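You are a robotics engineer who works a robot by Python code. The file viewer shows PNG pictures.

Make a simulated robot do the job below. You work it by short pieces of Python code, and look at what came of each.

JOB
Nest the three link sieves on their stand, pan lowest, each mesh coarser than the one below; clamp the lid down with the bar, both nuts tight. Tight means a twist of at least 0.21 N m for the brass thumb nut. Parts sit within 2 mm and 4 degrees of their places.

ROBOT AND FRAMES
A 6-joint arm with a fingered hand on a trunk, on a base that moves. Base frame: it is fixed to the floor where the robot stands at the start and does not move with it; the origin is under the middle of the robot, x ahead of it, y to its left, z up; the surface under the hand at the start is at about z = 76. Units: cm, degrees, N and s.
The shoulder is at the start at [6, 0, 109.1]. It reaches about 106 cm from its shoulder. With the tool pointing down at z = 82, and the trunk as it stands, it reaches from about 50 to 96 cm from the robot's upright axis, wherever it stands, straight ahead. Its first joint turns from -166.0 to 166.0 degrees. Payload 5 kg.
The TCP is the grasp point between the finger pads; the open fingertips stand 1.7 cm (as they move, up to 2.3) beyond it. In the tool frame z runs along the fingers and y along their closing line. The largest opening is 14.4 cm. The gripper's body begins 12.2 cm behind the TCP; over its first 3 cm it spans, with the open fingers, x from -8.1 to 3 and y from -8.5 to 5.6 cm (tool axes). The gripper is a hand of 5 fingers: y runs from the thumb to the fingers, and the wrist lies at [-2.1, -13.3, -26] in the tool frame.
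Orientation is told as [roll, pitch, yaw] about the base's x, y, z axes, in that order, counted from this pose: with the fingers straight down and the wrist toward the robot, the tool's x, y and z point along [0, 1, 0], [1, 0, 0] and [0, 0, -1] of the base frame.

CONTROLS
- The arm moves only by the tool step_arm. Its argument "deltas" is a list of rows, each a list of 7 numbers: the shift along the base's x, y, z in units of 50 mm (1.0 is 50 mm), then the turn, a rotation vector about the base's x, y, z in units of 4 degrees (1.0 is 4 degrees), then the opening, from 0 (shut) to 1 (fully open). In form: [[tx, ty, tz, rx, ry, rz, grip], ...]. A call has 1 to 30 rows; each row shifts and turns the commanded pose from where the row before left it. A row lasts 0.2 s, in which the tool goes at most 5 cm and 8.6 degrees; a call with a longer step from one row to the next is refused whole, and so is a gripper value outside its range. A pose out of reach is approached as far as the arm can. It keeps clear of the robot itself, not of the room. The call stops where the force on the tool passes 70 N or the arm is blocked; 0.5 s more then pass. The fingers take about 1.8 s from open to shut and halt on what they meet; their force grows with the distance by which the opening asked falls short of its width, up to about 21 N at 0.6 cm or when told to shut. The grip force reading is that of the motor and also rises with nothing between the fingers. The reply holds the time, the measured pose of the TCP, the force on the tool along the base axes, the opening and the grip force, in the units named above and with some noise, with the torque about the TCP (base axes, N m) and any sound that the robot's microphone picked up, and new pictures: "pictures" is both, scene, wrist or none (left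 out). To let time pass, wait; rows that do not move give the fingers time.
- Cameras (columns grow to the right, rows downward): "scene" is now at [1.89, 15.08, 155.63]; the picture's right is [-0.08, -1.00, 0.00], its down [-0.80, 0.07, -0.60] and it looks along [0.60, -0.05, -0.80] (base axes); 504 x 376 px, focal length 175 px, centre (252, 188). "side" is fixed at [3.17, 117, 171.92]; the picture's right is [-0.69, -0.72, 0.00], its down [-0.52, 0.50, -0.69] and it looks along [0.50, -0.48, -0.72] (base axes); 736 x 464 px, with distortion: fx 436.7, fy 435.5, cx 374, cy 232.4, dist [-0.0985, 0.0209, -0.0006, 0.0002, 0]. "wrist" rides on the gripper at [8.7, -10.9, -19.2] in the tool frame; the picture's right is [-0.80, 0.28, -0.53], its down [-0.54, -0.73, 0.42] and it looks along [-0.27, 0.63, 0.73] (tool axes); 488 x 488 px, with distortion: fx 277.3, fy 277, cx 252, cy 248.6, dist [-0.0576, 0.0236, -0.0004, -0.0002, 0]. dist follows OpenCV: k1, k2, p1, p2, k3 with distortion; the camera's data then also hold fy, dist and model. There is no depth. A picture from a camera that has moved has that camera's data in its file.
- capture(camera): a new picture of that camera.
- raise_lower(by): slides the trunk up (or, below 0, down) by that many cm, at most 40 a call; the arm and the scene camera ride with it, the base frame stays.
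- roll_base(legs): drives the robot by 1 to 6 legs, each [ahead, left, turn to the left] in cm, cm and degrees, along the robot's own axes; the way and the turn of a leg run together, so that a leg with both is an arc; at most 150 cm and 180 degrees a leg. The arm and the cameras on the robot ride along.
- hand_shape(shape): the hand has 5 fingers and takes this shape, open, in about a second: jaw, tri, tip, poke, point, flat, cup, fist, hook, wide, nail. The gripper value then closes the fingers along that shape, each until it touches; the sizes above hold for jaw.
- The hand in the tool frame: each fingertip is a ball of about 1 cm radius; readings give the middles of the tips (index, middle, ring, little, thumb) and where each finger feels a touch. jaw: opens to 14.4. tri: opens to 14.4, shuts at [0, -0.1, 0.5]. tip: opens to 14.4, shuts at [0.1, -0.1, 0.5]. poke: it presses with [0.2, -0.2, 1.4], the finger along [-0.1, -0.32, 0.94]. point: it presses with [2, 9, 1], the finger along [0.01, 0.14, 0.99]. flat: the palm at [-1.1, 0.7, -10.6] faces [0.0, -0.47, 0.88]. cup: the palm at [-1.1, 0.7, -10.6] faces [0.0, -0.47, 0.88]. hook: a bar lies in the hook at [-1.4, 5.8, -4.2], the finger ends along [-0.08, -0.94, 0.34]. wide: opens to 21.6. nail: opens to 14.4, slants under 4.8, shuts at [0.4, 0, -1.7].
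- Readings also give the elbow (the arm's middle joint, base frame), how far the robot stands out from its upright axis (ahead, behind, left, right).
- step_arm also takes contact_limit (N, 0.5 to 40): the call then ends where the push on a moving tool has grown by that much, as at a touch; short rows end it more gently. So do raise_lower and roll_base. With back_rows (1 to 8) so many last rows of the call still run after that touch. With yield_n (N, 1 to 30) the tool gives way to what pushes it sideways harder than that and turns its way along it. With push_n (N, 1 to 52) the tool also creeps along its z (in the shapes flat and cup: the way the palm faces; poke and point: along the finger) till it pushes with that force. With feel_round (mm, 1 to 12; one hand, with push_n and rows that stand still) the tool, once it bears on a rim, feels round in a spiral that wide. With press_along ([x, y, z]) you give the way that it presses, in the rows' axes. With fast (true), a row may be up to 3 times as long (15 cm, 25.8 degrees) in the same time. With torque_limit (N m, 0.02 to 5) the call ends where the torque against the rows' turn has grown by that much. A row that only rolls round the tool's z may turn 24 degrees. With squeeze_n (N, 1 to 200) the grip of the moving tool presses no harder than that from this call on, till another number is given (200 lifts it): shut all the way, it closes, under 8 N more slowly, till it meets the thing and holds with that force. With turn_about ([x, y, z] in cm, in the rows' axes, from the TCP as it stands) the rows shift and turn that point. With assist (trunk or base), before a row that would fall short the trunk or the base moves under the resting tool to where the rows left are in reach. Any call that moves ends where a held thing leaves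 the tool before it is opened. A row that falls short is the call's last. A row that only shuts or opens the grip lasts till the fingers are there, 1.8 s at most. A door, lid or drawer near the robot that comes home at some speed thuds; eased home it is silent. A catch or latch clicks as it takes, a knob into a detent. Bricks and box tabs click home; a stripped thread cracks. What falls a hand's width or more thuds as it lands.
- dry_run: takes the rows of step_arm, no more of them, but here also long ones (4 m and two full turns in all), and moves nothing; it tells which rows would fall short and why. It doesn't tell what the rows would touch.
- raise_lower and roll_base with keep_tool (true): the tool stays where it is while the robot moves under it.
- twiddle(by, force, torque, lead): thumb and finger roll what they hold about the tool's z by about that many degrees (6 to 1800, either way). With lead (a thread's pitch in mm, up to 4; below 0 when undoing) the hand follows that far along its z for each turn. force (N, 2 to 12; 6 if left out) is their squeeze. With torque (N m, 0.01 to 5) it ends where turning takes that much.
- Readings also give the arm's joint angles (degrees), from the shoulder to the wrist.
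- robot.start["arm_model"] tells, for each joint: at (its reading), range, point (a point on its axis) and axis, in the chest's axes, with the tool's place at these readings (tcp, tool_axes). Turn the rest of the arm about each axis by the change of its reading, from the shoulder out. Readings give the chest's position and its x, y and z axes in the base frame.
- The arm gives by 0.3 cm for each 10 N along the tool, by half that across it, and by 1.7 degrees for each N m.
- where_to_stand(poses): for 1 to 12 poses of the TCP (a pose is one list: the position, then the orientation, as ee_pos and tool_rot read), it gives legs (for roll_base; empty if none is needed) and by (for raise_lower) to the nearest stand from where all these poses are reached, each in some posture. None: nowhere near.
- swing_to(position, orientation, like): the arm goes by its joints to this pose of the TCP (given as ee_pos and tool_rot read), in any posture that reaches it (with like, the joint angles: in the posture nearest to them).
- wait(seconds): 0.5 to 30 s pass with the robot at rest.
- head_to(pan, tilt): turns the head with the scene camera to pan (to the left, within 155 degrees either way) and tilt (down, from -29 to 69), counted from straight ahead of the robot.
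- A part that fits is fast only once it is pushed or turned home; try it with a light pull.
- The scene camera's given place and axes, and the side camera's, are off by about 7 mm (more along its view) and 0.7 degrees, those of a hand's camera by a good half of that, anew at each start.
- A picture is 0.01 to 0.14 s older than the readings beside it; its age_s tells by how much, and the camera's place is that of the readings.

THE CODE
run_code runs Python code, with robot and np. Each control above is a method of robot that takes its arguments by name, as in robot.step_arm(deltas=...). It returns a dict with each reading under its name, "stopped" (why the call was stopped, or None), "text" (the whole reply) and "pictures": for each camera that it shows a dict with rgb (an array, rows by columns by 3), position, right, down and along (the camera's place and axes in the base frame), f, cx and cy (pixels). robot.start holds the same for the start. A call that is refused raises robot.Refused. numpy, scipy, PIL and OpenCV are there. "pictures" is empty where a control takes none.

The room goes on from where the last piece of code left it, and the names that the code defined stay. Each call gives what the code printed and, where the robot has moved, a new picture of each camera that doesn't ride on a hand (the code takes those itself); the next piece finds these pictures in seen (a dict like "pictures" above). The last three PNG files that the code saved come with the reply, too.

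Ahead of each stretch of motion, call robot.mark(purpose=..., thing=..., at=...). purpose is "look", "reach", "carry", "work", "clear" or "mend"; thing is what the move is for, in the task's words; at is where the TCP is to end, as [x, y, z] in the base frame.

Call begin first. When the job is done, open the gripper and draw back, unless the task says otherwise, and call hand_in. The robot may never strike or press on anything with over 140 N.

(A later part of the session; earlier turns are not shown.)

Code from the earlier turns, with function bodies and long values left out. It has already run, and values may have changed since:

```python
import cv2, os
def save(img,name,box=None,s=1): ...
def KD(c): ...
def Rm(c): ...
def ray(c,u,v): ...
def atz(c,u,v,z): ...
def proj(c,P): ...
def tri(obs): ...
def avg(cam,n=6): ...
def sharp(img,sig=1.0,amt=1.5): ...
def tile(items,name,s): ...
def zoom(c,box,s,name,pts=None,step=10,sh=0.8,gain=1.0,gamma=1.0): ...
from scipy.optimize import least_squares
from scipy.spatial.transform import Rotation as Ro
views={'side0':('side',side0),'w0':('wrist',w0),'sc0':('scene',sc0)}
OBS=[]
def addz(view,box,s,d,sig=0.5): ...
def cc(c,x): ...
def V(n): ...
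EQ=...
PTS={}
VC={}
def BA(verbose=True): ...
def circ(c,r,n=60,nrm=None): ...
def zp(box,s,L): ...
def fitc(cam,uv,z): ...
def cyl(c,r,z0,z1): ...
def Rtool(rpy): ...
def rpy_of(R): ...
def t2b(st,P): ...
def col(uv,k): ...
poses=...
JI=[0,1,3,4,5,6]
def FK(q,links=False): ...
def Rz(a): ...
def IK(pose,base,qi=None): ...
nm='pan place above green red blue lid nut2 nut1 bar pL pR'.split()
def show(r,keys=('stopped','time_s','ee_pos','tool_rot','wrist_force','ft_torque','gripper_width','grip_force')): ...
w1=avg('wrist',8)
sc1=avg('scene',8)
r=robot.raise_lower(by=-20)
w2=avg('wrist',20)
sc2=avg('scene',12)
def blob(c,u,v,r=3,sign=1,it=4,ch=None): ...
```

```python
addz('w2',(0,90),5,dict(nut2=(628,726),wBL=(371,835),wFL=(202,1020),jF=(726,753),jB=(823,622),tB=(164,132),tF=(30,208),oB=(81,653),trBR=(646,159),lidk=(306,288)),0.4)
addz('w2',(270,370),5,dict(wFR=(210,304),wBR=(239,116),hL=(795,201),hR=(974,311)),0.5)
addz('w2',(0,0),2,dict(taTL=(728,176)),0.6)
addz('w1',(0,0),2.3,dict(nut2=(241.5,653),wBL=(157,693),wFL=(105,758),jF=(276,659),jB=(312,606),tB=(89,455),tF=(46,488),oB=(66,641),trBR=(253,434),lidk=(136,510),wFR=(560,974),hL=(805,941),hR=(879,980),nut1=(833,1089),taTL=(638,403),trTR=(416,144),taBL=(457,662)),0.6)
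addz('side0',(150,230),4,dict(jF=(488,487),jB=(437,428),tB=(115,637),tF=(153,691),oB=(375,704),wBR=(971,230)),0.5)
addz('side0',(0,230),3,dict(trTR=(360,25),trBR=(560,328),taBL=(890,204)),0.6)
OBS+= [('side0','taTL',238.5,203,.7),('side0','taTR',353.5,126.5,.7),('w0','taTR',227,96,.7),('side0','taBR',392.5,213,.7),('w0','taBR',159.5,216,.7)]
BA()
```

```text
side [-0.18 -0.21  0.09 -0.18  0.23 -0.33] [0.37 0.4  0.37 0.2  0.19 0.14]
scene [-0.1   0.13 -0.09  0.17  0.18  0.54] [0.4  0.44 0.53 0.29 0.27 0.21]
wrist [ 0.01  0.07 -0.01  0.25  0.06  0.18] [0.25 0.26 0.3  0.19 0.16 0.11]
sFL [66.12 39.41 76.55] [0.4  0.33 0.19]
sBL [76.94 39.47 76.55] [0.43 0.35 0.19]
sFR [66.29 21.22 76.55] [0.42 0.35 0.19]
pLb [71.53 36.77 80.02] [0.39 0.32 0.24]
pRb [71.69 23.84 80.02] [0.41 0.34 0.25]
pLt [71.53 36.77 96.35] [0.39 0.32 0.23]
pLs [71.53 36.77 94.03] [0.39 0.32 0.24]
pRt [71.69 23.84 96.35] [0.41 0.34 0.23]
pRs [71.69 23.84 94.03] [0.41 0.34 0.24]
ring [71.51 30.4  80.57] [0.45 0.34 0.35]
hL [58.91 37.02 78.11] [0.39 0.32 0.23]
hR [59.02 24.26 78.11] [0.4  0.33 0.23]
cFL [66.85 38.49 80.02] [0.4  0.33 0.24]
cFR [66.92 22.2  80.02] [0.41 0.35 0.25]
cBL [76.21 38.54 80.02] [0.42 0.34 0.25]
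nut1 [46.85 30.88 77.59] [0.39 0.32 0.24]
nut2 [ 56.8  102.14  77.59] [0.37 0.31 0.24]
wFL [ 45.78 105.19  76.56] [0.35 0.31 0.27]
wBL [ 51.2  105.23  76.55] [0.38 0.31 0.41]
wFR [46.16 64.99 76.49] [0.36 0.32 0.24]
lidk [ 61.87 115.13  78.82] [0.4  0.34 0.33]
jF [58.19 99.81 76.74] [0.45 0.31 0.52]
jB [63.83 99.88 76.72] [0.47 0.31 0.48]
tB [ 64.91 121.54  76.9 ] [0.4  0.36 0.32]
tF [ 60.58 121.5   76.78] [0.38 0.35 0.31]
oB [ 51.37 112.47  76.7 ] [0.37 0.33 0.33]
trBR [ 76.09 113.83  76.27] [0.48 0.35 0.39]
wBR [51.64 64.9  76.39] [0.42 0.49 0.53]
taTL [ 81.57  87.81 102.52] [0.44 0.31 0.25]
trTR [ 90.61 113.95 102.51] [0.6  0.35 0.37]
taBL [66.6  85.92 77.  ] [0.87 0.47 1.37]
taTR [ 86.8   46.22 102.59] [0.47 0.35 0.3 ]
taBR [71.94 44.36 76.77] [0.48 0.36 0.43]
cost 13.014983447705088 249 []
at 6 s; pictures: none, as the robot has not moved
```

```python
from scipy.interpolate import PchipInterpolator
LAST={'r':r}
GW=14.4
def cur():
    r=LAST['r']; return np.array(r['ee_pos'],float),np.array(r['tool_rot'],float)
G={'g':1.0}
def plan(wps,vmax=4.0,wmax=6.0,start=None,ease=True):
    # wps: list of (pos,rpy or None,grip or None)
    p,e=cur() if start is None else start
    P=[np.array(p,float)];E=[np.array(e,float)];Gs=[G['g']]
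    for w in wps:
        P.append(np.array(w[0],float));E.append(E[-1] if len(w)<2 or w[1] is None else np.array(w[1],float));Gs.append(Gs[-1] if len(w)<3 or w[2] is None else w[2])
    P=np.array(P);E=np.array(E)
    seg=[max(np.linalg.norm(P[i+1]-P[i])/vmax,np.linalg.norm(E[i+1]-E[i])/wmax,1e-3) for i in range(len(P)-1)]
    t=np.concatenate([[0],np.cumsum(seg)])
    X=np.hstack([P,E,np.array(Gs)[:,None]])
    f=PchipInterpolator(t,X) if len(P)>2 else (lambda s:X[0]+np.outer(s,X[1]-X[0])/t[1])
    tt=np.linspace(0,t[-1],600);Y=f(tt)
    d=np.maximum(np.linalg.norm(np.diff(Y[:,:3],axis=0),axis=1)/vmax,np.linalg.norm(np.diff(Y[:,3:6],axis=0),axis=1)/wmax)+1e-9
    s=np.concatenate([[0],np.cumsum(d)]);L=s[-1]
    n=int(np.ceil(L))+(2 if ease and L>1.5 else 0);n=max(n,1)
    wts=np.ones(n)
    if ease and n>=4: wts[0]=wts[-1]=0.35;wts[1]=wts[-2]=0.7
    ss=np.concatenate([[0],np.cumsum(wts)])/wts.sum()*L
    Z=f(np.interp(ss,s,tt))
    rows=[]
    for a,b in zip(Z[:-1],Z[1:]):
        rv=Ro.from_matrix(Rtool(b[3:6])@Rtool(a[3:6]).T).as_rotvec(degrees=True)
        rows.append([*((b[:3]-a[:3])/5),*(rv/4),float(np.clip(b[6],0,1))])
    return [[float(x) for x in q] for q in rows],Z
def step(rows,quiet=False,**kw):
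    r=robot.step_arm(deltas=rows,**kw);LAST['r']=r;G['g']=rows[-1][6]
    if not quiet: show(r)
    return r
def go(wps,vmax=4.0,wmax=6.0,dry=True,**kw):
    rows,Z=plan(wps,vmax,wmax)
    if dry and len(rows)<=30:
        d=robot.dry_run(deltas=rows)
        if 'short' in d['text'] and 'no row' not in d['text'].lower(): print('DRY',d['text'])
    for i in range(0,len(rows),30):
        r=step(rows[i:i+30],**kw)
        if r['stopped']: break
    return r
def snap(name,cam='wrist',n=10):
    c=avg(cam,n);views[name]=(cam,c);return V(name)
wps=[([58,58,103],[-5,0,0],0.9),([68,37,106],[-11,0,0],0.76)]
rows,Z=plan(wps);print(len(rows));print(robot.dry_run(deltas=rows))
```

```text
17
{'stopped': None, 'text': 'every row is in reach\nfingertips at the last pose, as now bent (base frame): [[76.2, 37.7, 105.4], [76.3, 35.3, 105.8], [76.4, 33.1, 106.8], [76.1, 31.5, 109.8], [59.8, 36.9, 105.8]]', 'every row is in reach': '', 'fingertips at the last pose, as now bent (base frame)': [[76.2, 37.7, 105.4], [76.3, 35.3, 105.8], [76.4, 33.1, 106.8], [76.1, 31.5, 109.8], [59.8, 36.9, 105.8]], 'pictures': {}}
at 6 s; pictures: scene, side
```

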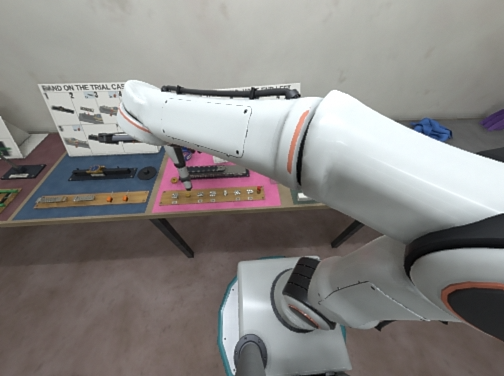

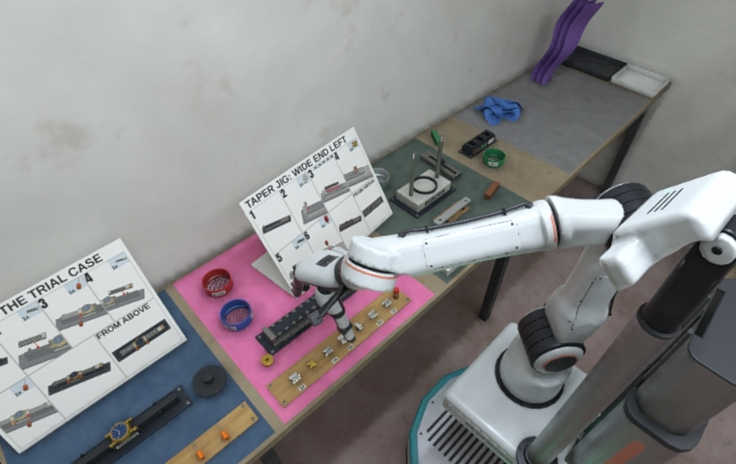

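```python
def go(wps,vmax=4.0,wmax=6.0,**kw):
    rows,Z=plan(wps,vmax,wmax)
    for i in range(0,len(rows),30):
        r=step(rows[i:i+30],**kw)
        if r['stopped']: break
    return r
def base():
    r=LAST['r'];b=r['robot x, y, heading'];c=r['chest position'];return [c[0],c[1],b[2],c[2]]
def chk(wps,vmax=4.0,wmax=6.0,every=3):
    rows,Z=plan(wps,vmax,wmax);q=np.array(LAST['r']['joint angles'])
    for i,z in enumerate(Z):
        q,e,L,sv=IK(z[:6],base(),q)
        if i%every==0 or i==len(Z)-1 or e>0.1: print(np.round(z,1),np.round(q[JI]),round(e,2),'j6',np.round(L[4]),round(sv,3))
    print(len(rows),'rows')
chk(wps)
r=go(wps);print(r['joint angles'],r['fingertips'])
W=snap('w3');snap('sc3','scene');snap('s3','side')
save(W['rgb'],'a.png',None,2.3)
```

```text
[48.8 88.8 93.1 -0.1  0.   0.6  1. ] [-51. -10. 113. -52.  67.  46.] 0.0 j6 [ 36.  87. 119.] 0.14
[50.4 81.8 96.  -0.9  0.   0.4  1. ] [-42. -17. 115. -48.  67.  34.] 0.0 j6 [ 37.  80. 122.] 0.132
[53.3 71.4 99.6 -2.4  0.   0.1  1. ] [-25. -22. 114. -38.  66.  13.] 0.0 j6 [ 40.  70. 126.] 0.121
[ 56.9  61.  102.4  -4.4   0.    0.    0.9] [ -7. -20. 109. -27.  65.  -9.] 0.0 j6 [ 44.  61. 128.] 0.119
[ 61.1  50.6 104.3  -6.8   0.    0.    0.9] [  8. -13. 100. -18.  65. -28.] 0.0 j6 [ 48.  52. 130.] 0.127
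[ 66.1  40.5 105.7  -9.8   0.    0.    0.8] [ 19.  -2.  87. -14.  67. -41.] 0.0 j6 [ 53.  43. 132.] 0.135
[ 68.   37.  106.  -11.    0.    0.    0.8] [ 22.   3.  81. -13.  67. -45.] 0.0 j6 [ 55.  40. 132.] 0.128
17 rows
{'stopped': None, 'time_s': 10.2, 'ee_pos': [68.17, 36.89, 106.07], 'tool_rot': [-10.9, 0.1, -0.1], 'wrist_force': [0.6, -0.1, 0.7], 'ft_torque': [-0.02, 0.01, 0.01], 'gripper_width': 11.04, 'grip_force': 0.0}
[22.1, 3.0, 0.0, 81.7, -13.1, 67.3, -44.8] [[0.76, 6.6, 0.61], [-1.64, 6.5, 0.64], [-3.87, 6.59, -0.02], [-6.15, 6.63, -2.0], [-0.03, -6.43, 0.53]]
at 10 s; pictures: scene, side, a.png
```

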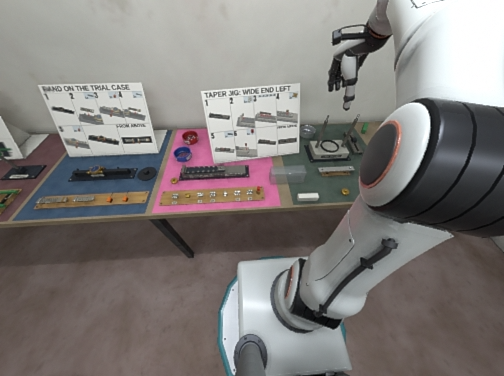

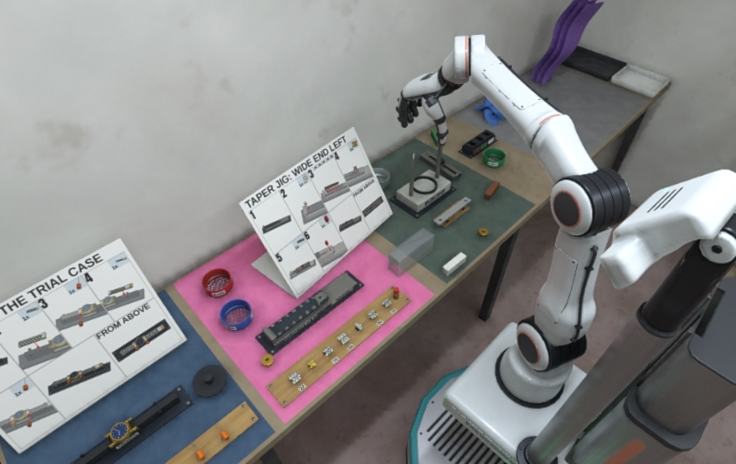

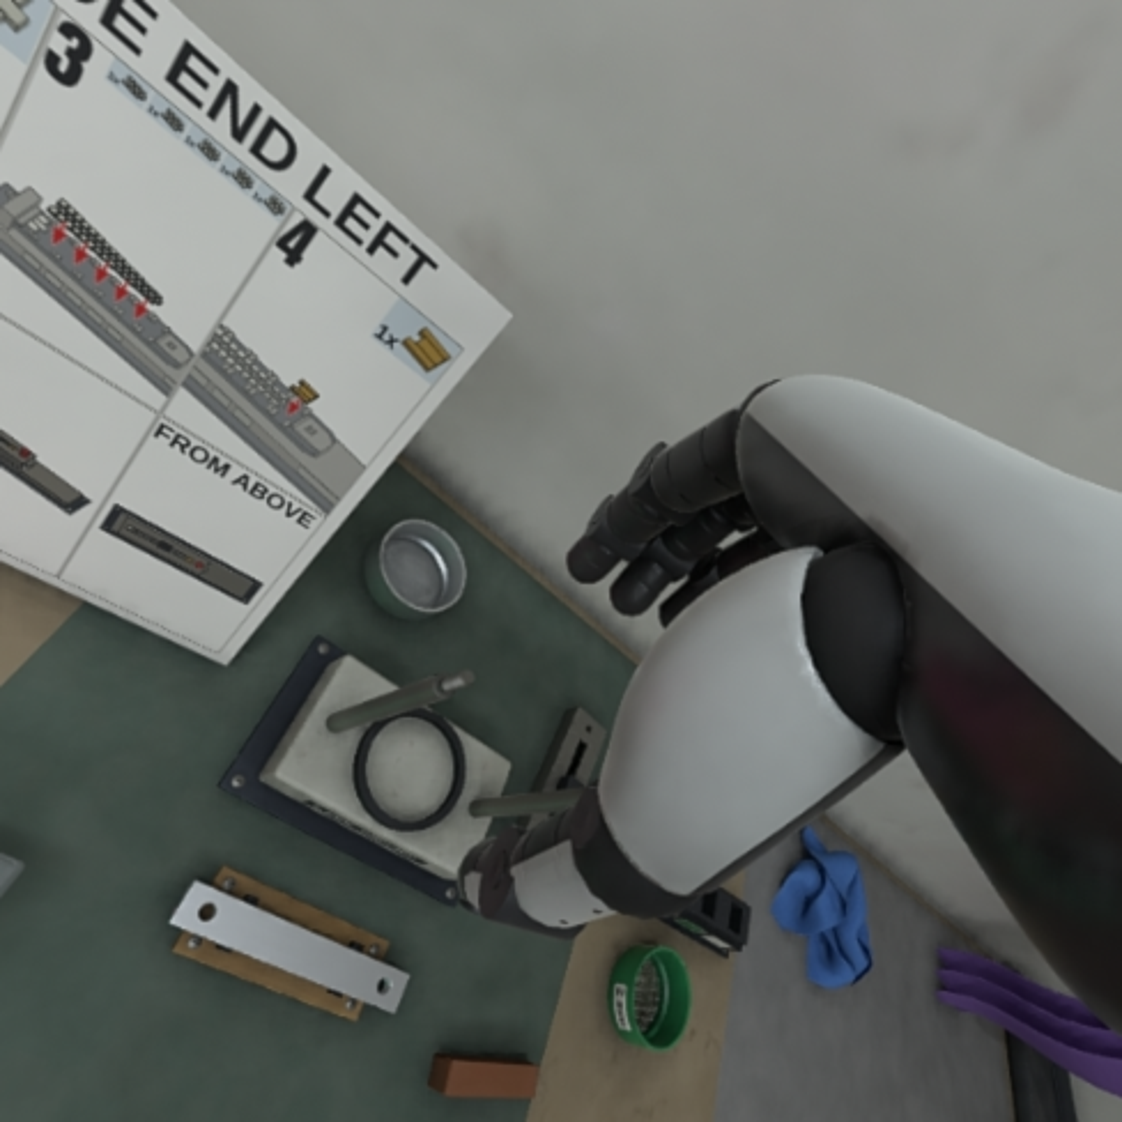

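```python
W=snap('w3',n=25)
zoom(W,(85,215,235,400),6,'a.png',gamma=0.7)
zoom(W,(65,365,190,455),8,'b.png',gamma=0.7)
# rectify meshes and labels
def rect(c,ctr,z,half=4.5,res=0.02):
    xs=np.arange(-half,half,res);X,Y=np.meshgrid(-xs,-xs,indexing='ij')
    P=np.stack([ctr[0]+X.ravel(),ctr[1]+Y.ravel(),np.full(X.size,z)],1)
    uv=proj(c,P).reshape(*X.shape,2).astype(np.float32)
    return cv2.remap(np.asarray(c['rgb'],np.float32),uv[...,0],uv[...,1],cv2.INTER_CUBIC)
def unwrap(c,ctr,r=3.98,z0=76.5,z1=80,res=0.02,a0=-80,a1=80):
    o=np.array(c['position']);ac=np.arctan2(o[1]-ctr[1],o[0]-ctr[0])
    a=ac+np.arange(np.radians(a0),np.radians(a1),res/r);z=np.arange(z1,z0,-res);Z,A=np.meshgrid(z,a,indexing='ij')
    P=np.stack([ctr[0]+r*np.cos(A.ravel()),ctr[1]+r*np.sin(A.ravel()),Z.ravel()],1)
    uv=proj(c,P).reshape(*Z.shape,2).astype(np.float32)
    return cv2.remap(sharp(c['rgb'],1,0.8),uv[...,0],uv[...,1],cv2.INTER_CUBIC)
A=[(V('w3'),(66,-1.1)),(V('w2'),(84.6,99.15)),(V('w2'),(72.1,101))]
top=np.hstack([rect(c,p,76.6) for c,p in A]);bot=np.hstack([unwrap(c,p,res=0.0247)[:,:450] for c,p in A])
save(np.clip(np.vstack([top,bot[:,:top.shape[1]]])*1.4,0,255),'c.png')
```

```text
at 10 s; pictures: a.png, b.png, c.png
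```

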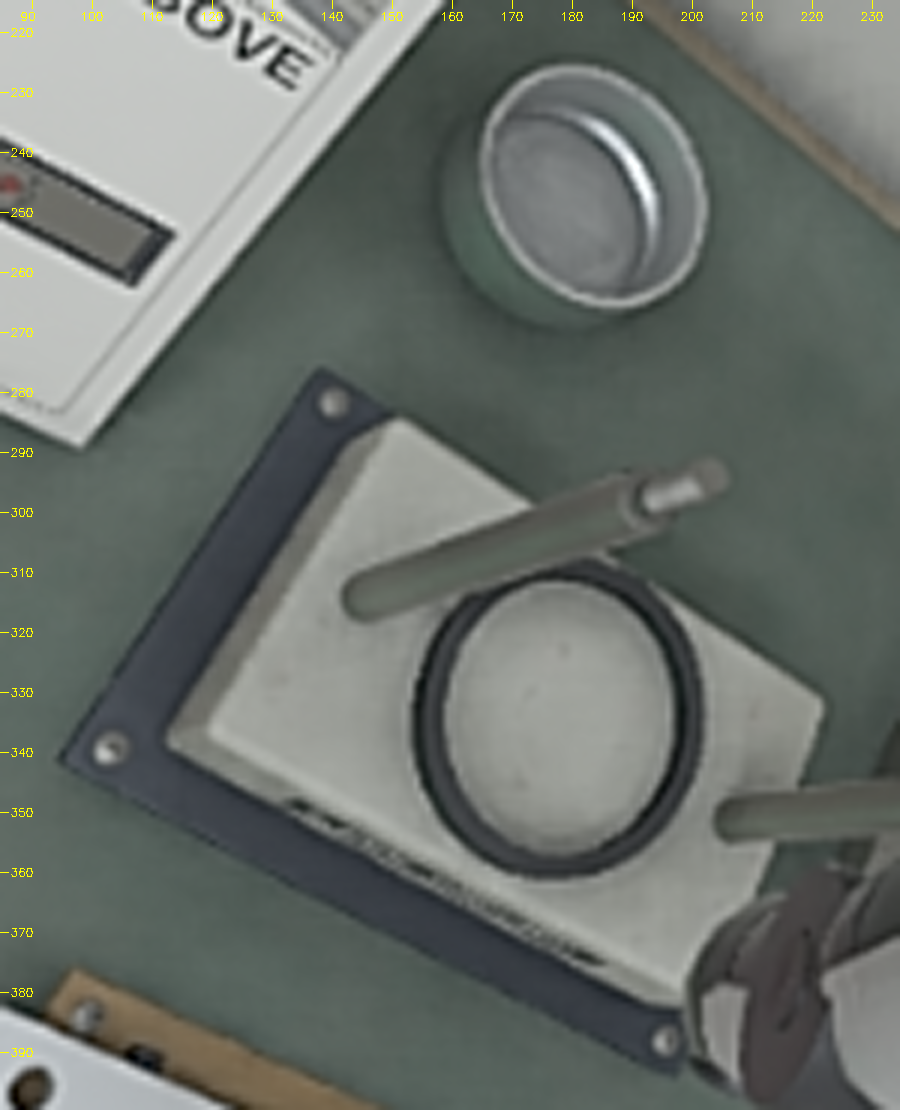

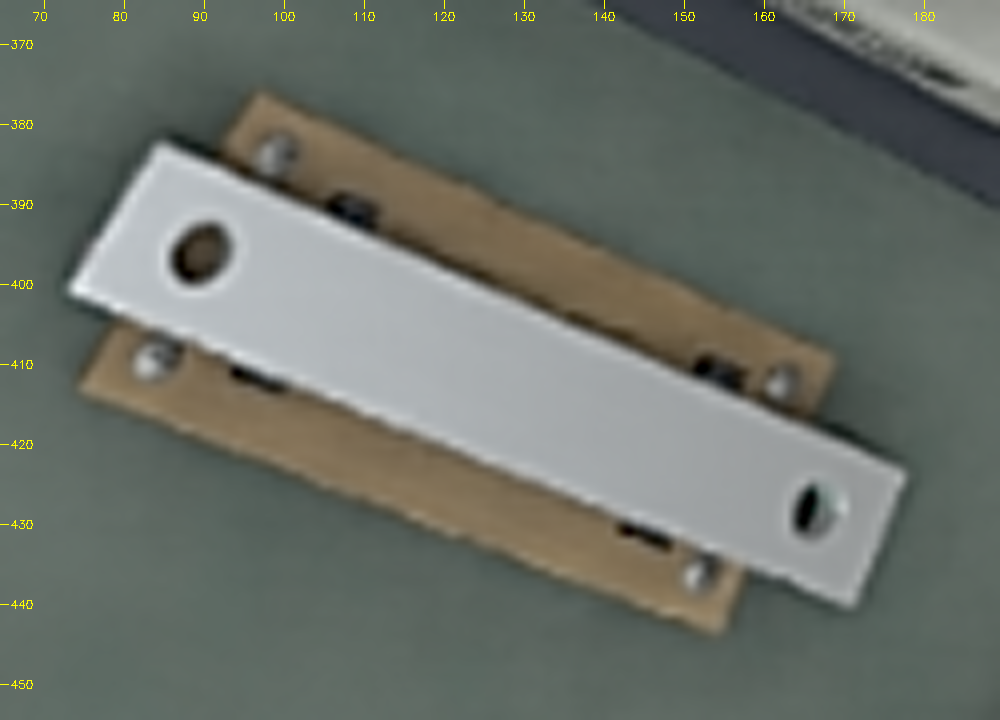

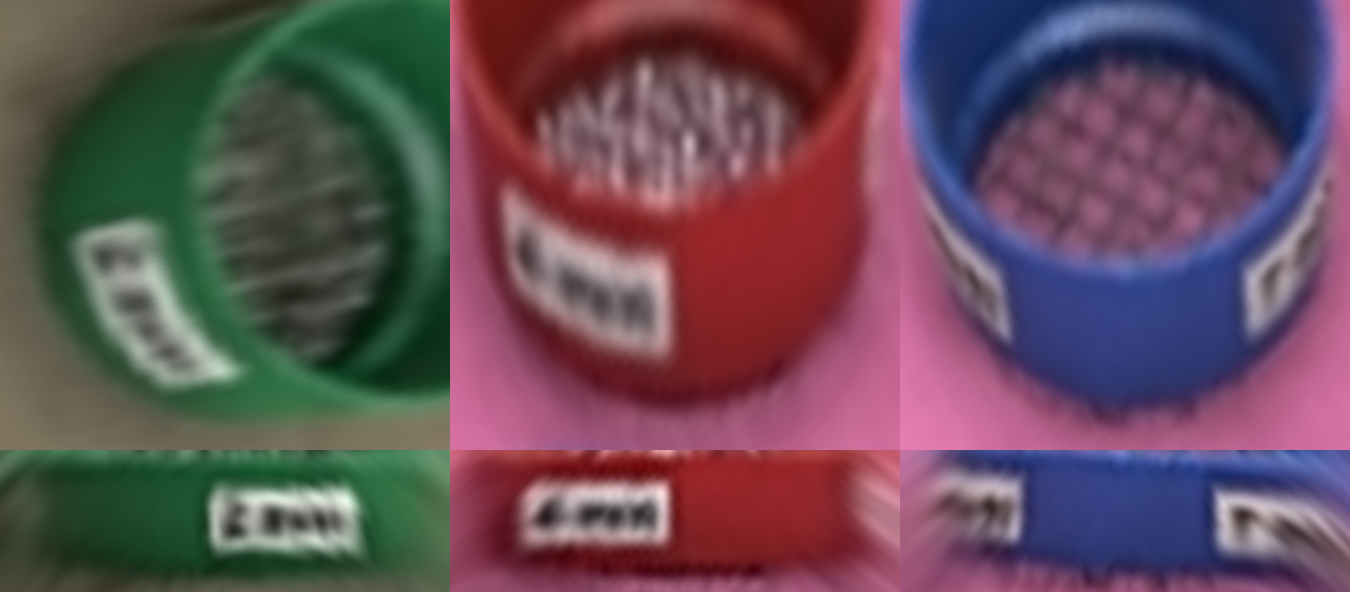

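```python
addz('w3',(85,215),6,dict(sFL=(111,748),sBL=(334,403),sFR=(665,1041),pLb=(366,598),pRb=(735,822),pLt=(709,476),pLs=(645,499),cFL=(209,734),cBL=(399,416),cBR=(825,703)),0.4)
addz('w3',(65,365),8,dict(hL=(202,253),hR=(822,511),b1=(160,141),b2=(67,292),b3=(853,608),b4=(908,472)),0.4)
addz('w0',(145,170),7,dict(b1=(94,670),b2=(52,738),b3=(508,999),b4=(535,932)),0.6)
addz('w3',(0,0),2.3,dict(taTR=(513,316),taBR=(226,665)),0.6)
EQ+=[('b1','hL',2),('b2','hL',2),('b3','hL',2),('b4','hL',2),('cBR','cFL',2)]
from scipy.ndimage import map_coordinates, gaussian_filter1d
def edges(c,P,Pout,mode,rng=3,chan=None,th=4):
    # search along image normal P->Pout; mode 'up': brighter outward,'down': darker outward,'ridge','any'
    img=np.asarray(c['rgb'],float)
    g=img.mean(2) if chan is None else img@np.array(chan,float)
    a=proj(c,P);b=proj(c,Pout);n=b-a
    if len(a)>8:
        tg=np.gradient(a,axis=0);nn=np.stack([tg[:,1],-tg[:,0]],1);nn*=np.sign((nn*n).sum(1))[:,None];n=nn
    n/=np.linalg.norm(n,axis=1)[:,None]
    s=np.arange(-rng-1,rng+1.01,0.1);out=[];ok=[]
    for p,d in zip(a,n):
        q=p+s[:,None]*d
        if q.min()<1 or q[:,0].max()>g.shape[1]-2 or q[:,1].max()>g.shape[0]-2: out.append(p);ok.append(False);continue
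        if mode=='col':
            v=np.stack([map_coordinates(img[...,k],[q[:,1],q[:,0]],order=3,prefilter=False) for k in range(3)],1)
            f=np.linalg.norm(gaussian_filter1d(v,3,order=1,axis=0),axis=1)*10
        else:
            v=map_coordinates(g,[q[:,1],q[:,0]],order=3,prefilter=False)
            if mode=='ridge': f=-gaussian_filter1d(v,5,order=2,truncate=8)*100
            else:
                f=gaussian_filter1d(v,3,order=1)*10; f={'up':f,'down':-f,'any':np.abs(f)}[mode]
        k=np.argmax(f[10:-10])+10
        out.append(q[k]);ok.append(f[k]>th and 10<k<len(s)-11)
    return np.array(out),np.array(ok)
def arc(c,r,a0=0,a1=360,n=72):
    t=np.radians(np.linspace(a0,a1,n));return np.array(c)+r*np.stack([np.cos(t),np.sin(t),0*t],1)
def fitcirc(c,ctr,r,mode,a0=0,a1=360,rng=3,chan=None,fixr=False,th=4,n=72,it=3):
    ctr=np.array(ctr,float)
    for k in range(it):
        uv,ok=edges(c,arc(ctr,r,a0,a1,n),arc(ctr,r+.1,a0,a1,n),mode,rng if k==0 else min(rng,1.5),chan,th)
        P=np.array([atz(c,u,v,ctr[2]) for u,v in uv[ok]])
        f=lambda x:np.hypot(P[:,0]-x[0],P[:,1]-x[1])-(r if fixr else x[2])
        s=least_squares(f,[ctr[0],ctr[1],r],loss='cauchy',f_scale=0.03)
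        ctr[:2]=s.x[:2]
        if not fixr:r=s.x[2]
    return ctr,round(float(r),3),round(float(np.median(np.abs(s.fun))),3),uv[ok]
OBS[:]=[o for o in OBS if o[1]!='ring']
BA(['sFL','sBL','sFR','pLb','pRb','pLt','pLs','hL','hR','b1','b2','b3','b4','nut1','nut2','cFL','cBR'])
for z in (79.6,79.8,80.0):
    for v in ('w3','w0'): print('pan',v,fitcirc(V(v),[86.4,36.9,z],3.9,'ridge')[:3])
for z in (80.2,80.5):
    for v in ('w3','w0','side0'):
        print('ring o',v,fitcirc(V(v),[71.6,30.3,z],4.35,'up',rng=2.5)[:3],'i',fitcirc(V(v),[71.6,30.3,z],3.65,'down',rng=2.5)[:3])
```

```text
side [-0.2  -0.21  0.15 -0.18  0.24 -0.34] [0.36 0.39 0.35 0.19 0.17 0.12]
scene [-0.14  0.14 -0.04  0.15  0.18  0.55] [0.39 0.44 0.52 0.28 0.27 0.21]
wrist [-0.    0.1   0.04  0.19  0.05  0.16] [0.23 0.25 0.29 0.13 0.12 0.1 ]
sFL [66.17 39.44 76.55] [0.35 0.3  0.18]
sBL [76.96 39.51 76.55] [0.36 0.3  0.18]
sFR [66.29 21.28 76.55] [0.36 0.32 0.18]
pLb [71.57 36.8  80.05] [0.34 0.29 0.21]
pRb [71.68 23.89 80.05] [0.35 0.31 0.21]
pLt [71.57 36.81 96.34] [0.34 0.29 0.2 ]
pLs [71.57 36.81 94.  ] [0.34 0.29 0.2 ]
hL [58.94 37.08 78.1 ] [0.34 0.29 0.19]
hR [59.08 24.24 78.09] [0.35 0.3  0.19]
cFL [66.83 38.43 80.05] [0.34 0.3  0.21]
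nut1 [46.89 30.92 77.57] [0.35 0.31 0.23]
nut2 [ 56.85 102.14  77.57] [0.36 0.29 0.23]
cBR [76.27 22.5  80.05] [0.36 0.33 0.21]
b1 [60.15 38.69 78.1 ] [0.35 0.29 0.2 ]
b2 [57.73 38.64 78.1 ] [0.34 0.29 0.2 ]
b3 [57.85 22.73 78.1 ] [0.35 0.31 0.2 ]
b4 [60.25 22.74 78.1 ] [0.35 0.31 0.2 ]
cost 16.444284366683583 298 []
pan w3 (array([86.44, 37.04, 79.6 ]), 3.839, 0.021)
pan w0 (array([86.58, 36.95, 79.6 ]), 3.821, 0.031)
pan w3 (array([86.31, 37.09, 79.8 ]), 3.822, 0.02)
pan w0 (array([86.38, 36.96, 79.8 ]), 3.808, 0.03)
pan w3 (array([86.18, 37.15, 80.  ]), 3.804, 0.021)
pan w0 (array([86.18, 36.98, 80.  ]), 3.792, 0.03)
ring o w3 (array([71.73, 30.3 , 80.2 ]), 4.457, 0.043) i (array([71.67, 30.34, 80.2 ]), 3.543, 0.045)
ring o w0 (array([71.9 , 30.26, 80.2 ]), 4.5, 0.066) i (array([71.9 , 30.26, 80.2 ]), 3.476, 0.032)
ring o side0 (array([71.95, 30.18, 80.2 ]), 4.59, 0.07) i (array([71.89, 30.16, 80.2 ]), 3.373, 0.053)
ring o w3 (array([71.64, 30.43, 80.5 ]), 4.431, 0.043) i (array([71.57, 30.47, 80.5 ]), 3.517, 0.044)
ring o w0 (array([71.69, 30.32, 80.5 ]), 4.475, 0.061) i (array([71.67, 30.32, 80.5 ]), 3.457, 0.035)
ring o side0 (array([71.72, 30.47, 80.5 ]), 4.567, 0.091) i (array([71.65, 30.44, 80.5 ]), 3.376, 0.056)
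at 10 s; pictures: none, as the robot has not moved
```

```python
robot.mark(purpose='reach',thing='pan',at=[86.4,37.3,79.25])
wps=[([80,37.2,104],[-11,0,0],0.75),([86.1,37.3,96],None,0.74),([86.4,37.3,87],None,0.73)]
r=go(wps,vmax=3.5);print(r['joint angles'],r['fingertips'])
W=snap('w4');C=snap('sc4','scene');S=snap('s4','side')
save(W['rgb'],'a.png',None,2.3)
zoom(S,(340,70,470,220),7,'b.png')
zoom(C,(280,70,390,180),9,'c.png')
for z in (79.6,79.8):print('pan',fitcirc(W,[86.4,37,z],3.82,'ridge')[:3])
```

```text
{'stopped': None, 'time_s': 13.6, 'ee_pos': [86.4, 37.47, 87.07], 'tool_rot': [-11.0, 0.1, 0.0], 'wrist_force': [0.5, 0.6, 0.5], 'ft_torque': [0.04, 0.0, -0.01], 'gripper_width': 10.49, 'grip_force': 0.1}
[15.7, 32.5, 0.0, 68.2, -11.8, 47.6, -31.4] [[0.82, 6.37, 0.58], [-1.59, 6.24, 0.6], [-3.86, 6.34, 0.06], [-6.13, 6.61, -1.97], [-0.05, -6.36, 0.43]]
pan (array([86.7 , 36.88, 79.6 ]), 3.88, 0.011)
pan (array([86.6 , 36.99, 79.8 ]), 3.849, 0.01)
at 14 s; pictures: scene, side, a.png, b.png, c.png
```

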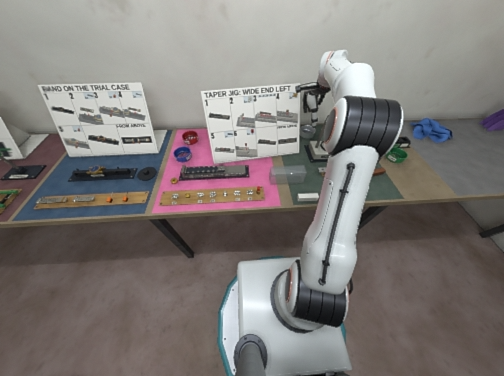

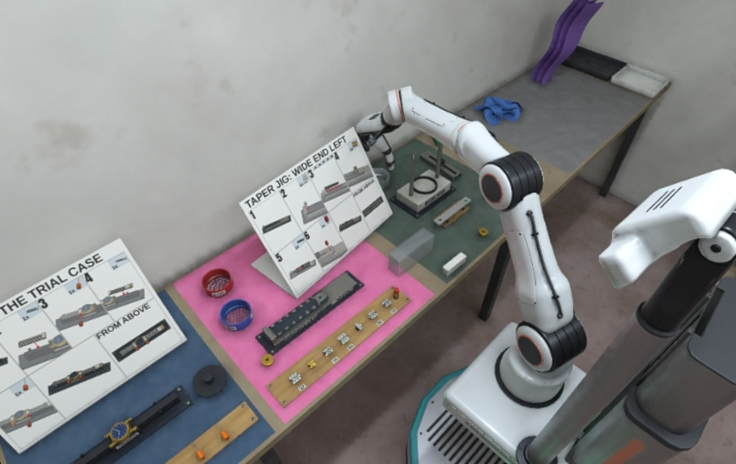

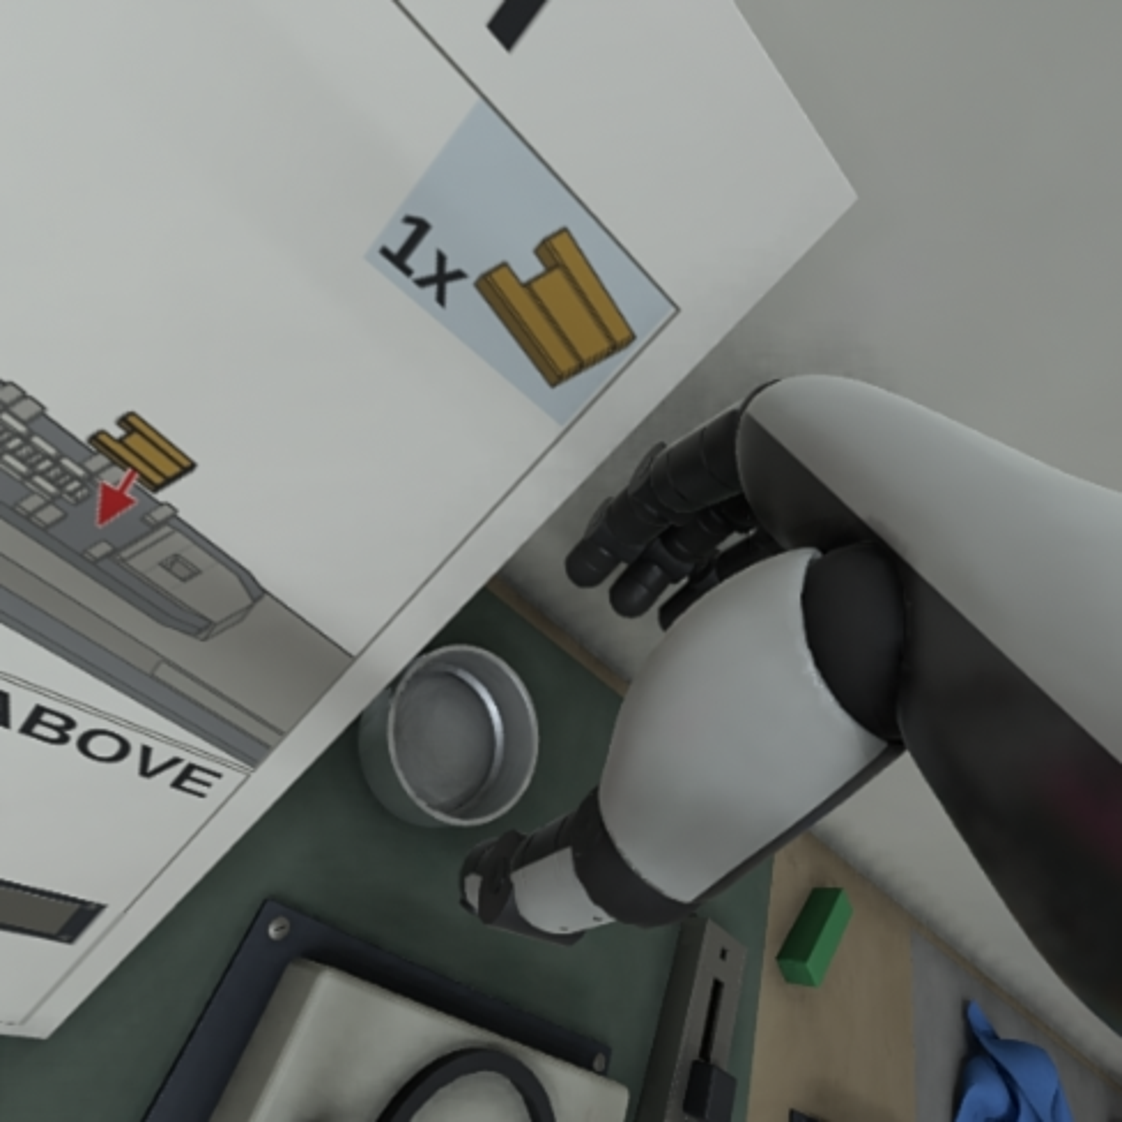

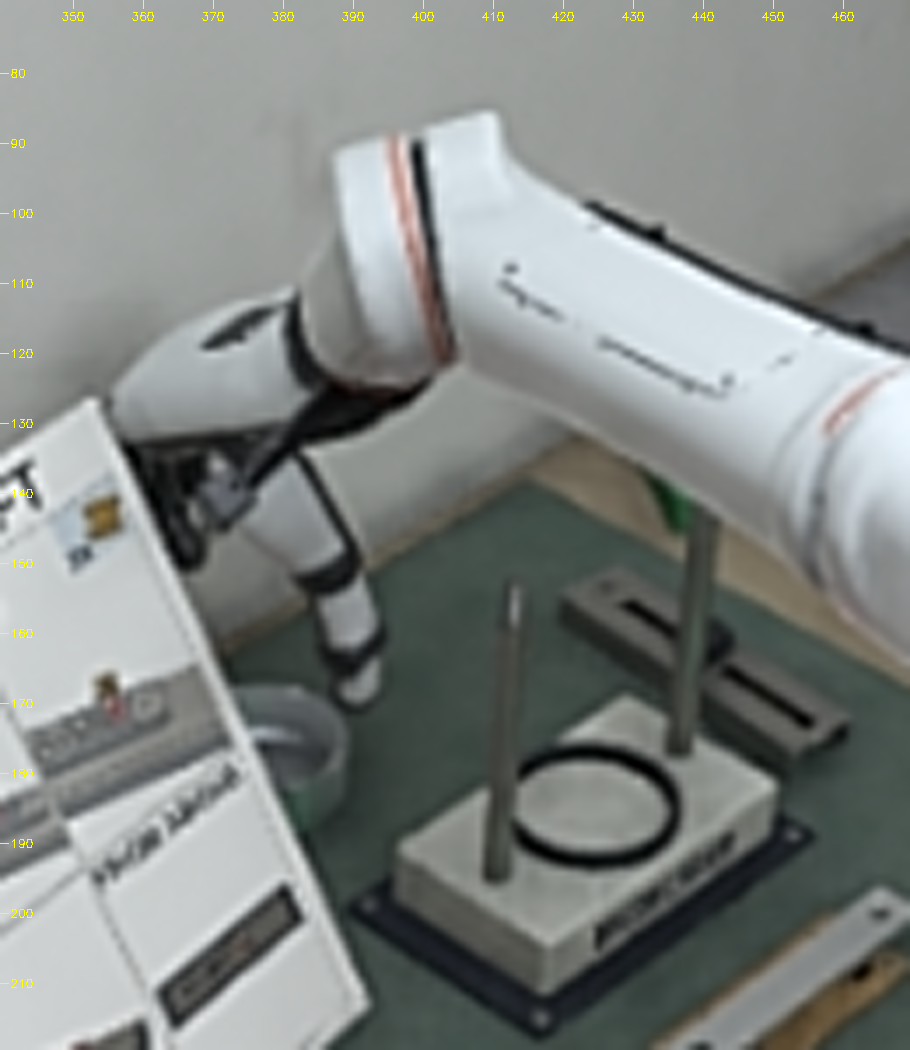

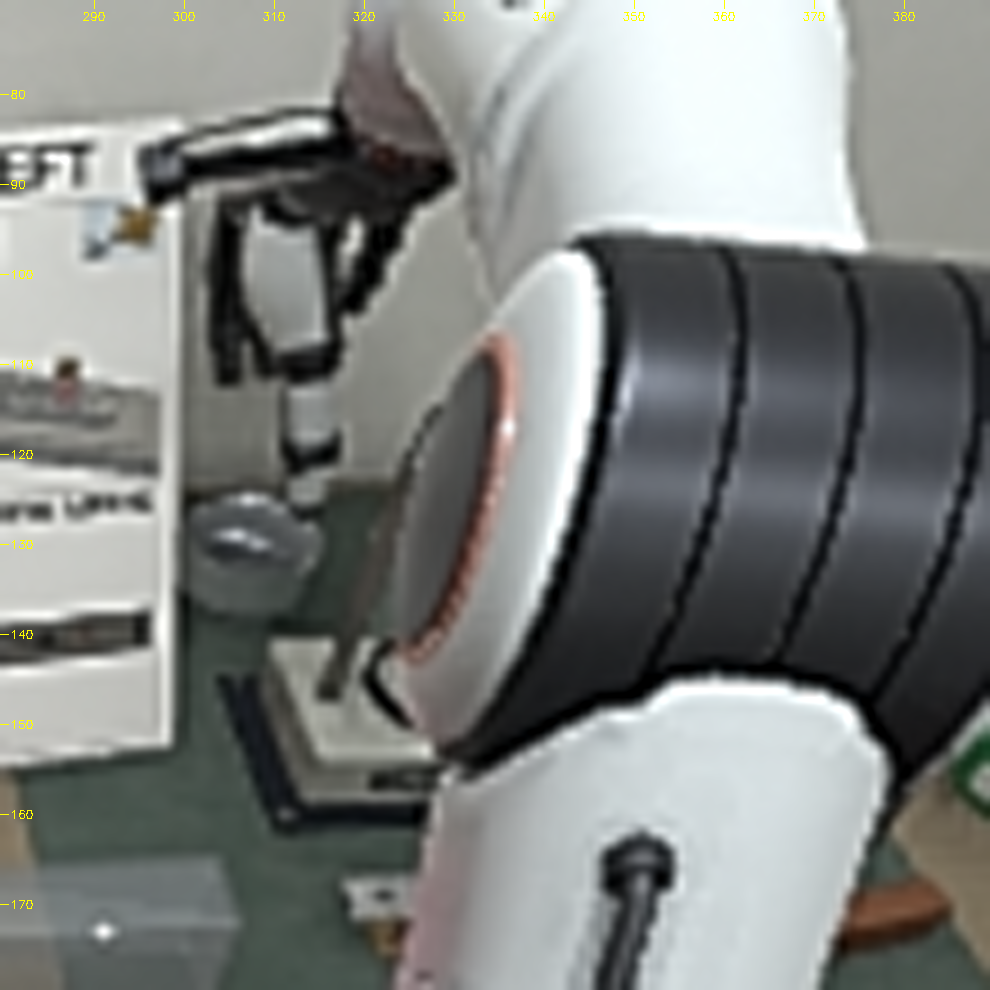

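```python
addz('w4',(0,0),2.3,dict(sBL=(279,928),sBR=(600,1061),taTR=(857,198),taBR=(48,1037)),0.7)
EQ+=[('sBR','sBL',2)]
def addcirc(view,name,ctr,r,mode,sig=0.25,**kw):
    c=V(view);x,rr,e,uv=fitcirc(c,ctr,r,mode,**kw);u,v=proj(c,x)[0]
    OBS[:]=[o for o in OBS if not(o[0]==view and o[1]==name)]
    OBS.append((view,name,u,v,sig));return x,rr,e,len(uv)
for v in ('w0','w3','w4'): print(addcirc(v,'pan',[86.4,37,79.8],3.82,'ridge'))
BA(['pan','sBL','sBR','pLb','pLt','pRt'])
for v in ('w0','w3','w4'): print(fitcirc(V(v),PTS['pan'],3.82,'ridge')[:3],VC[v])
```

```text
(array([86.38, 36.96, 79.8 ]), 3.807, 0.03, 65)
(array([86.31, 37.09, 79.8 ]), 3.821, 0.02, 72)
(array([86.6 , 36.99, 79.8 ]), 3.849, 0.01, 72)
side [-0.21 -0.22  0.15 -0.24  0.24 -0.34] [0.36 0.39 0.35 0.18 0.16 0.12]
scene [-0.07  0.1  -0.15  0.1   0.13  0.55] [0.39 0.43 0.51 0.28 0.26 0.2 ]
wrist [ 0.03  0.12  0.04  0.12 -0.05  0.14] [0.23 0.25 0.29 0.1  0.1  0.1 ]
sBL [77.14 39.35 76.56] [0.33 0.29 0.17]
pLb [71.7  36.68 80.08] [0.33 0.28 0.21]
pLt [71.7  36.68 96.36] [0.33 0.28 0.19]
pRt [71.82 23.74 96.36] [0.33 0.3  0.19]
sBR [77.33 21.01 76.56] [0.34 0.34 0.18]
pan [86.69 36.87 79.63] [0.33 0.29 0.22]
cost 18.92205681857896 319 []
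(array([86.78, 36.85, 79.63]), 3.831, 0.028) [-0.01  0.01 -0.    0.02  0.02  0.  ]
(array([86.57, 36.95, 79.63]), 3.846, 0.02) [ 0.04 -0.01  0.01 -0.02 -0.05 -0.  ]
(array([86.75, 36.82, 79.63]), 3.884, 0.01) [-0.04  0.01 -0.02  0.01  0.03 -0.02]
at 14 s; pictures: none, as the robot has not moved
```

```python
robot.mark(purpose='reach',thing='pan',at=[86.7,37.15,79.25])
r=go([([86.7,37.15,83],[-11,0,0],0.72),([86.7,37.15,79.25],None,0.70)],vmax=1.5,contact_limit=5)
print(r['text'])
if not r['stopped']:
    W=snap('w5');print('pan',fitcirc(W,[86.7,36.85,79.65],3.85,'ridge')[:3])
    save(W['rgb'],'a.png',None,2.3)
```

```text
{'stopped': None, 'time_s': 17.2, 'ee_pos': [86.65, 37.03, 79.19], 'tool_rot': [-11.0, 0.1, 0.0], 'wrist_force': [2.1, 0.6, 0.0], 'ft_torque': [0.02, -0.01, -0.02], 'gripper_width': 10.08, 'grip_force': 0.2}
time_s: 17.2
ee_pos: [86.65, 37.03, 79.19]
tool_rot: [-11.0, 0.1, 0.0]
wrist_force: [2.1, 0.6, 0.0]
ft_torque: [0.02, -0.01, -0.02]
gripper_width: 10.08
grip_force: 0.2
shape: jaw
fingertips: [[0.7, 6.17, 0.56], [-1.63, 6.09, 0.63], [-3.91, 6.24, -0.03], [-5.99, 6.38, -1.92], [0.03, -6.25, 0.4]]
joint angles: [16.0, 35.8, 0.0, 74.1, -8.2, 36.7, -29.2]
elbow: [34.75, 50.48, 115.53]
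joints allow a turn about the tool's z of: [100.0, -50.0]
trunk travel left (down, up): [-30.0, 29.0]
robot x, y, heading: [5.59, 56.63, 0.5]
stands out: [90.9, 31.9, 31.9, 31.9]
chest position: [5.85, 56.55, 89.16]
chest axes: [[0.9999, 0.0124, -0.0016], [-0.0124, 0.9999, 0.0002], [0.0016, -0.0001, 1.0]]
head pan, tilt: [-4.8, 53.2]
pan (array([86.86, 36.76, 79.65]), 4.084, 0.026)
at 17 s; pictures: scene, side, a.png
```

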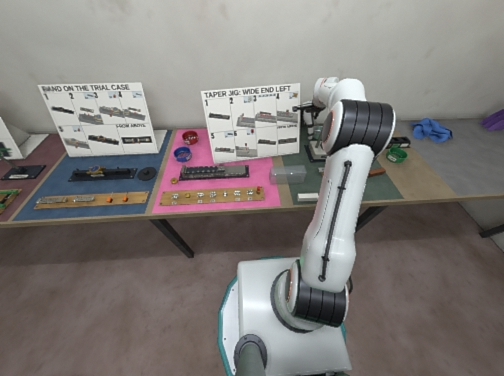

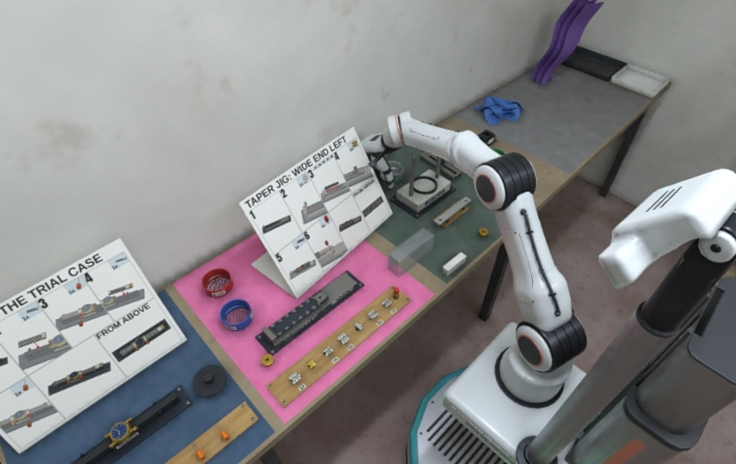

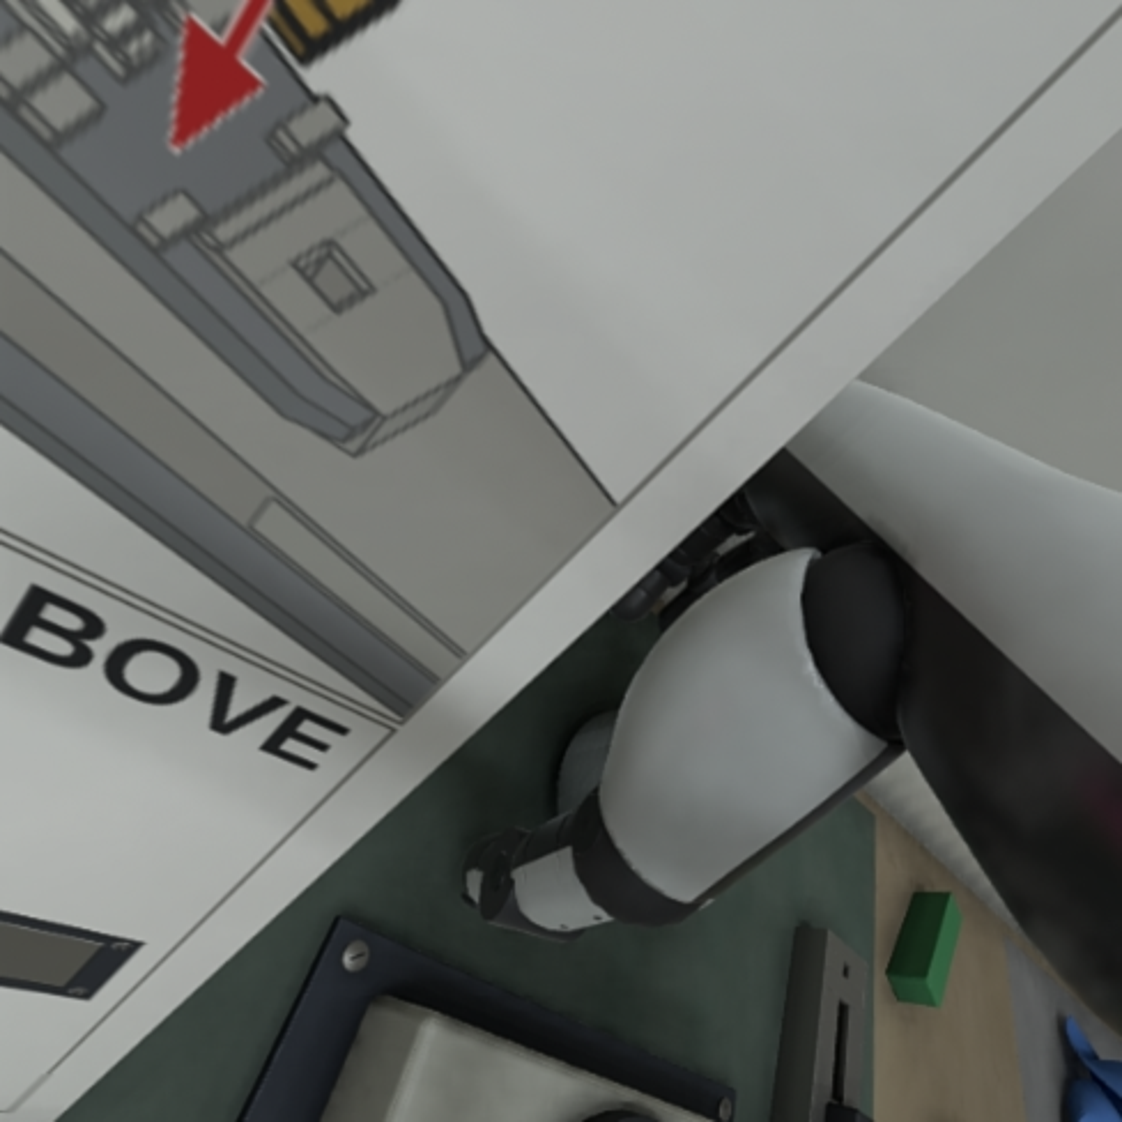

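```python
C=snap('sc5','scene');S=snap('s5','side')
P=cyl([86.7,36.85],3.9,76.7,79.65)
zoom(W,(170,220,370,420),5,'a.png',col(proj(W,P),0)+col(proj(W,t2b(r,r['fingertips'])),1),gamma=0.6)
zoom(S,(350,110,450,210),10,'b.png',col(proj(S,P),0))
zoom(C,(285,90,345,160),14,'c.png',col(proj(C,P),0))
for i in range(4): print(robot.capture(camera='wrist').get('wrist_force'))
```

```text
None
None
None
None
at 17 s; pictures: a.png, b.png, c.png
```

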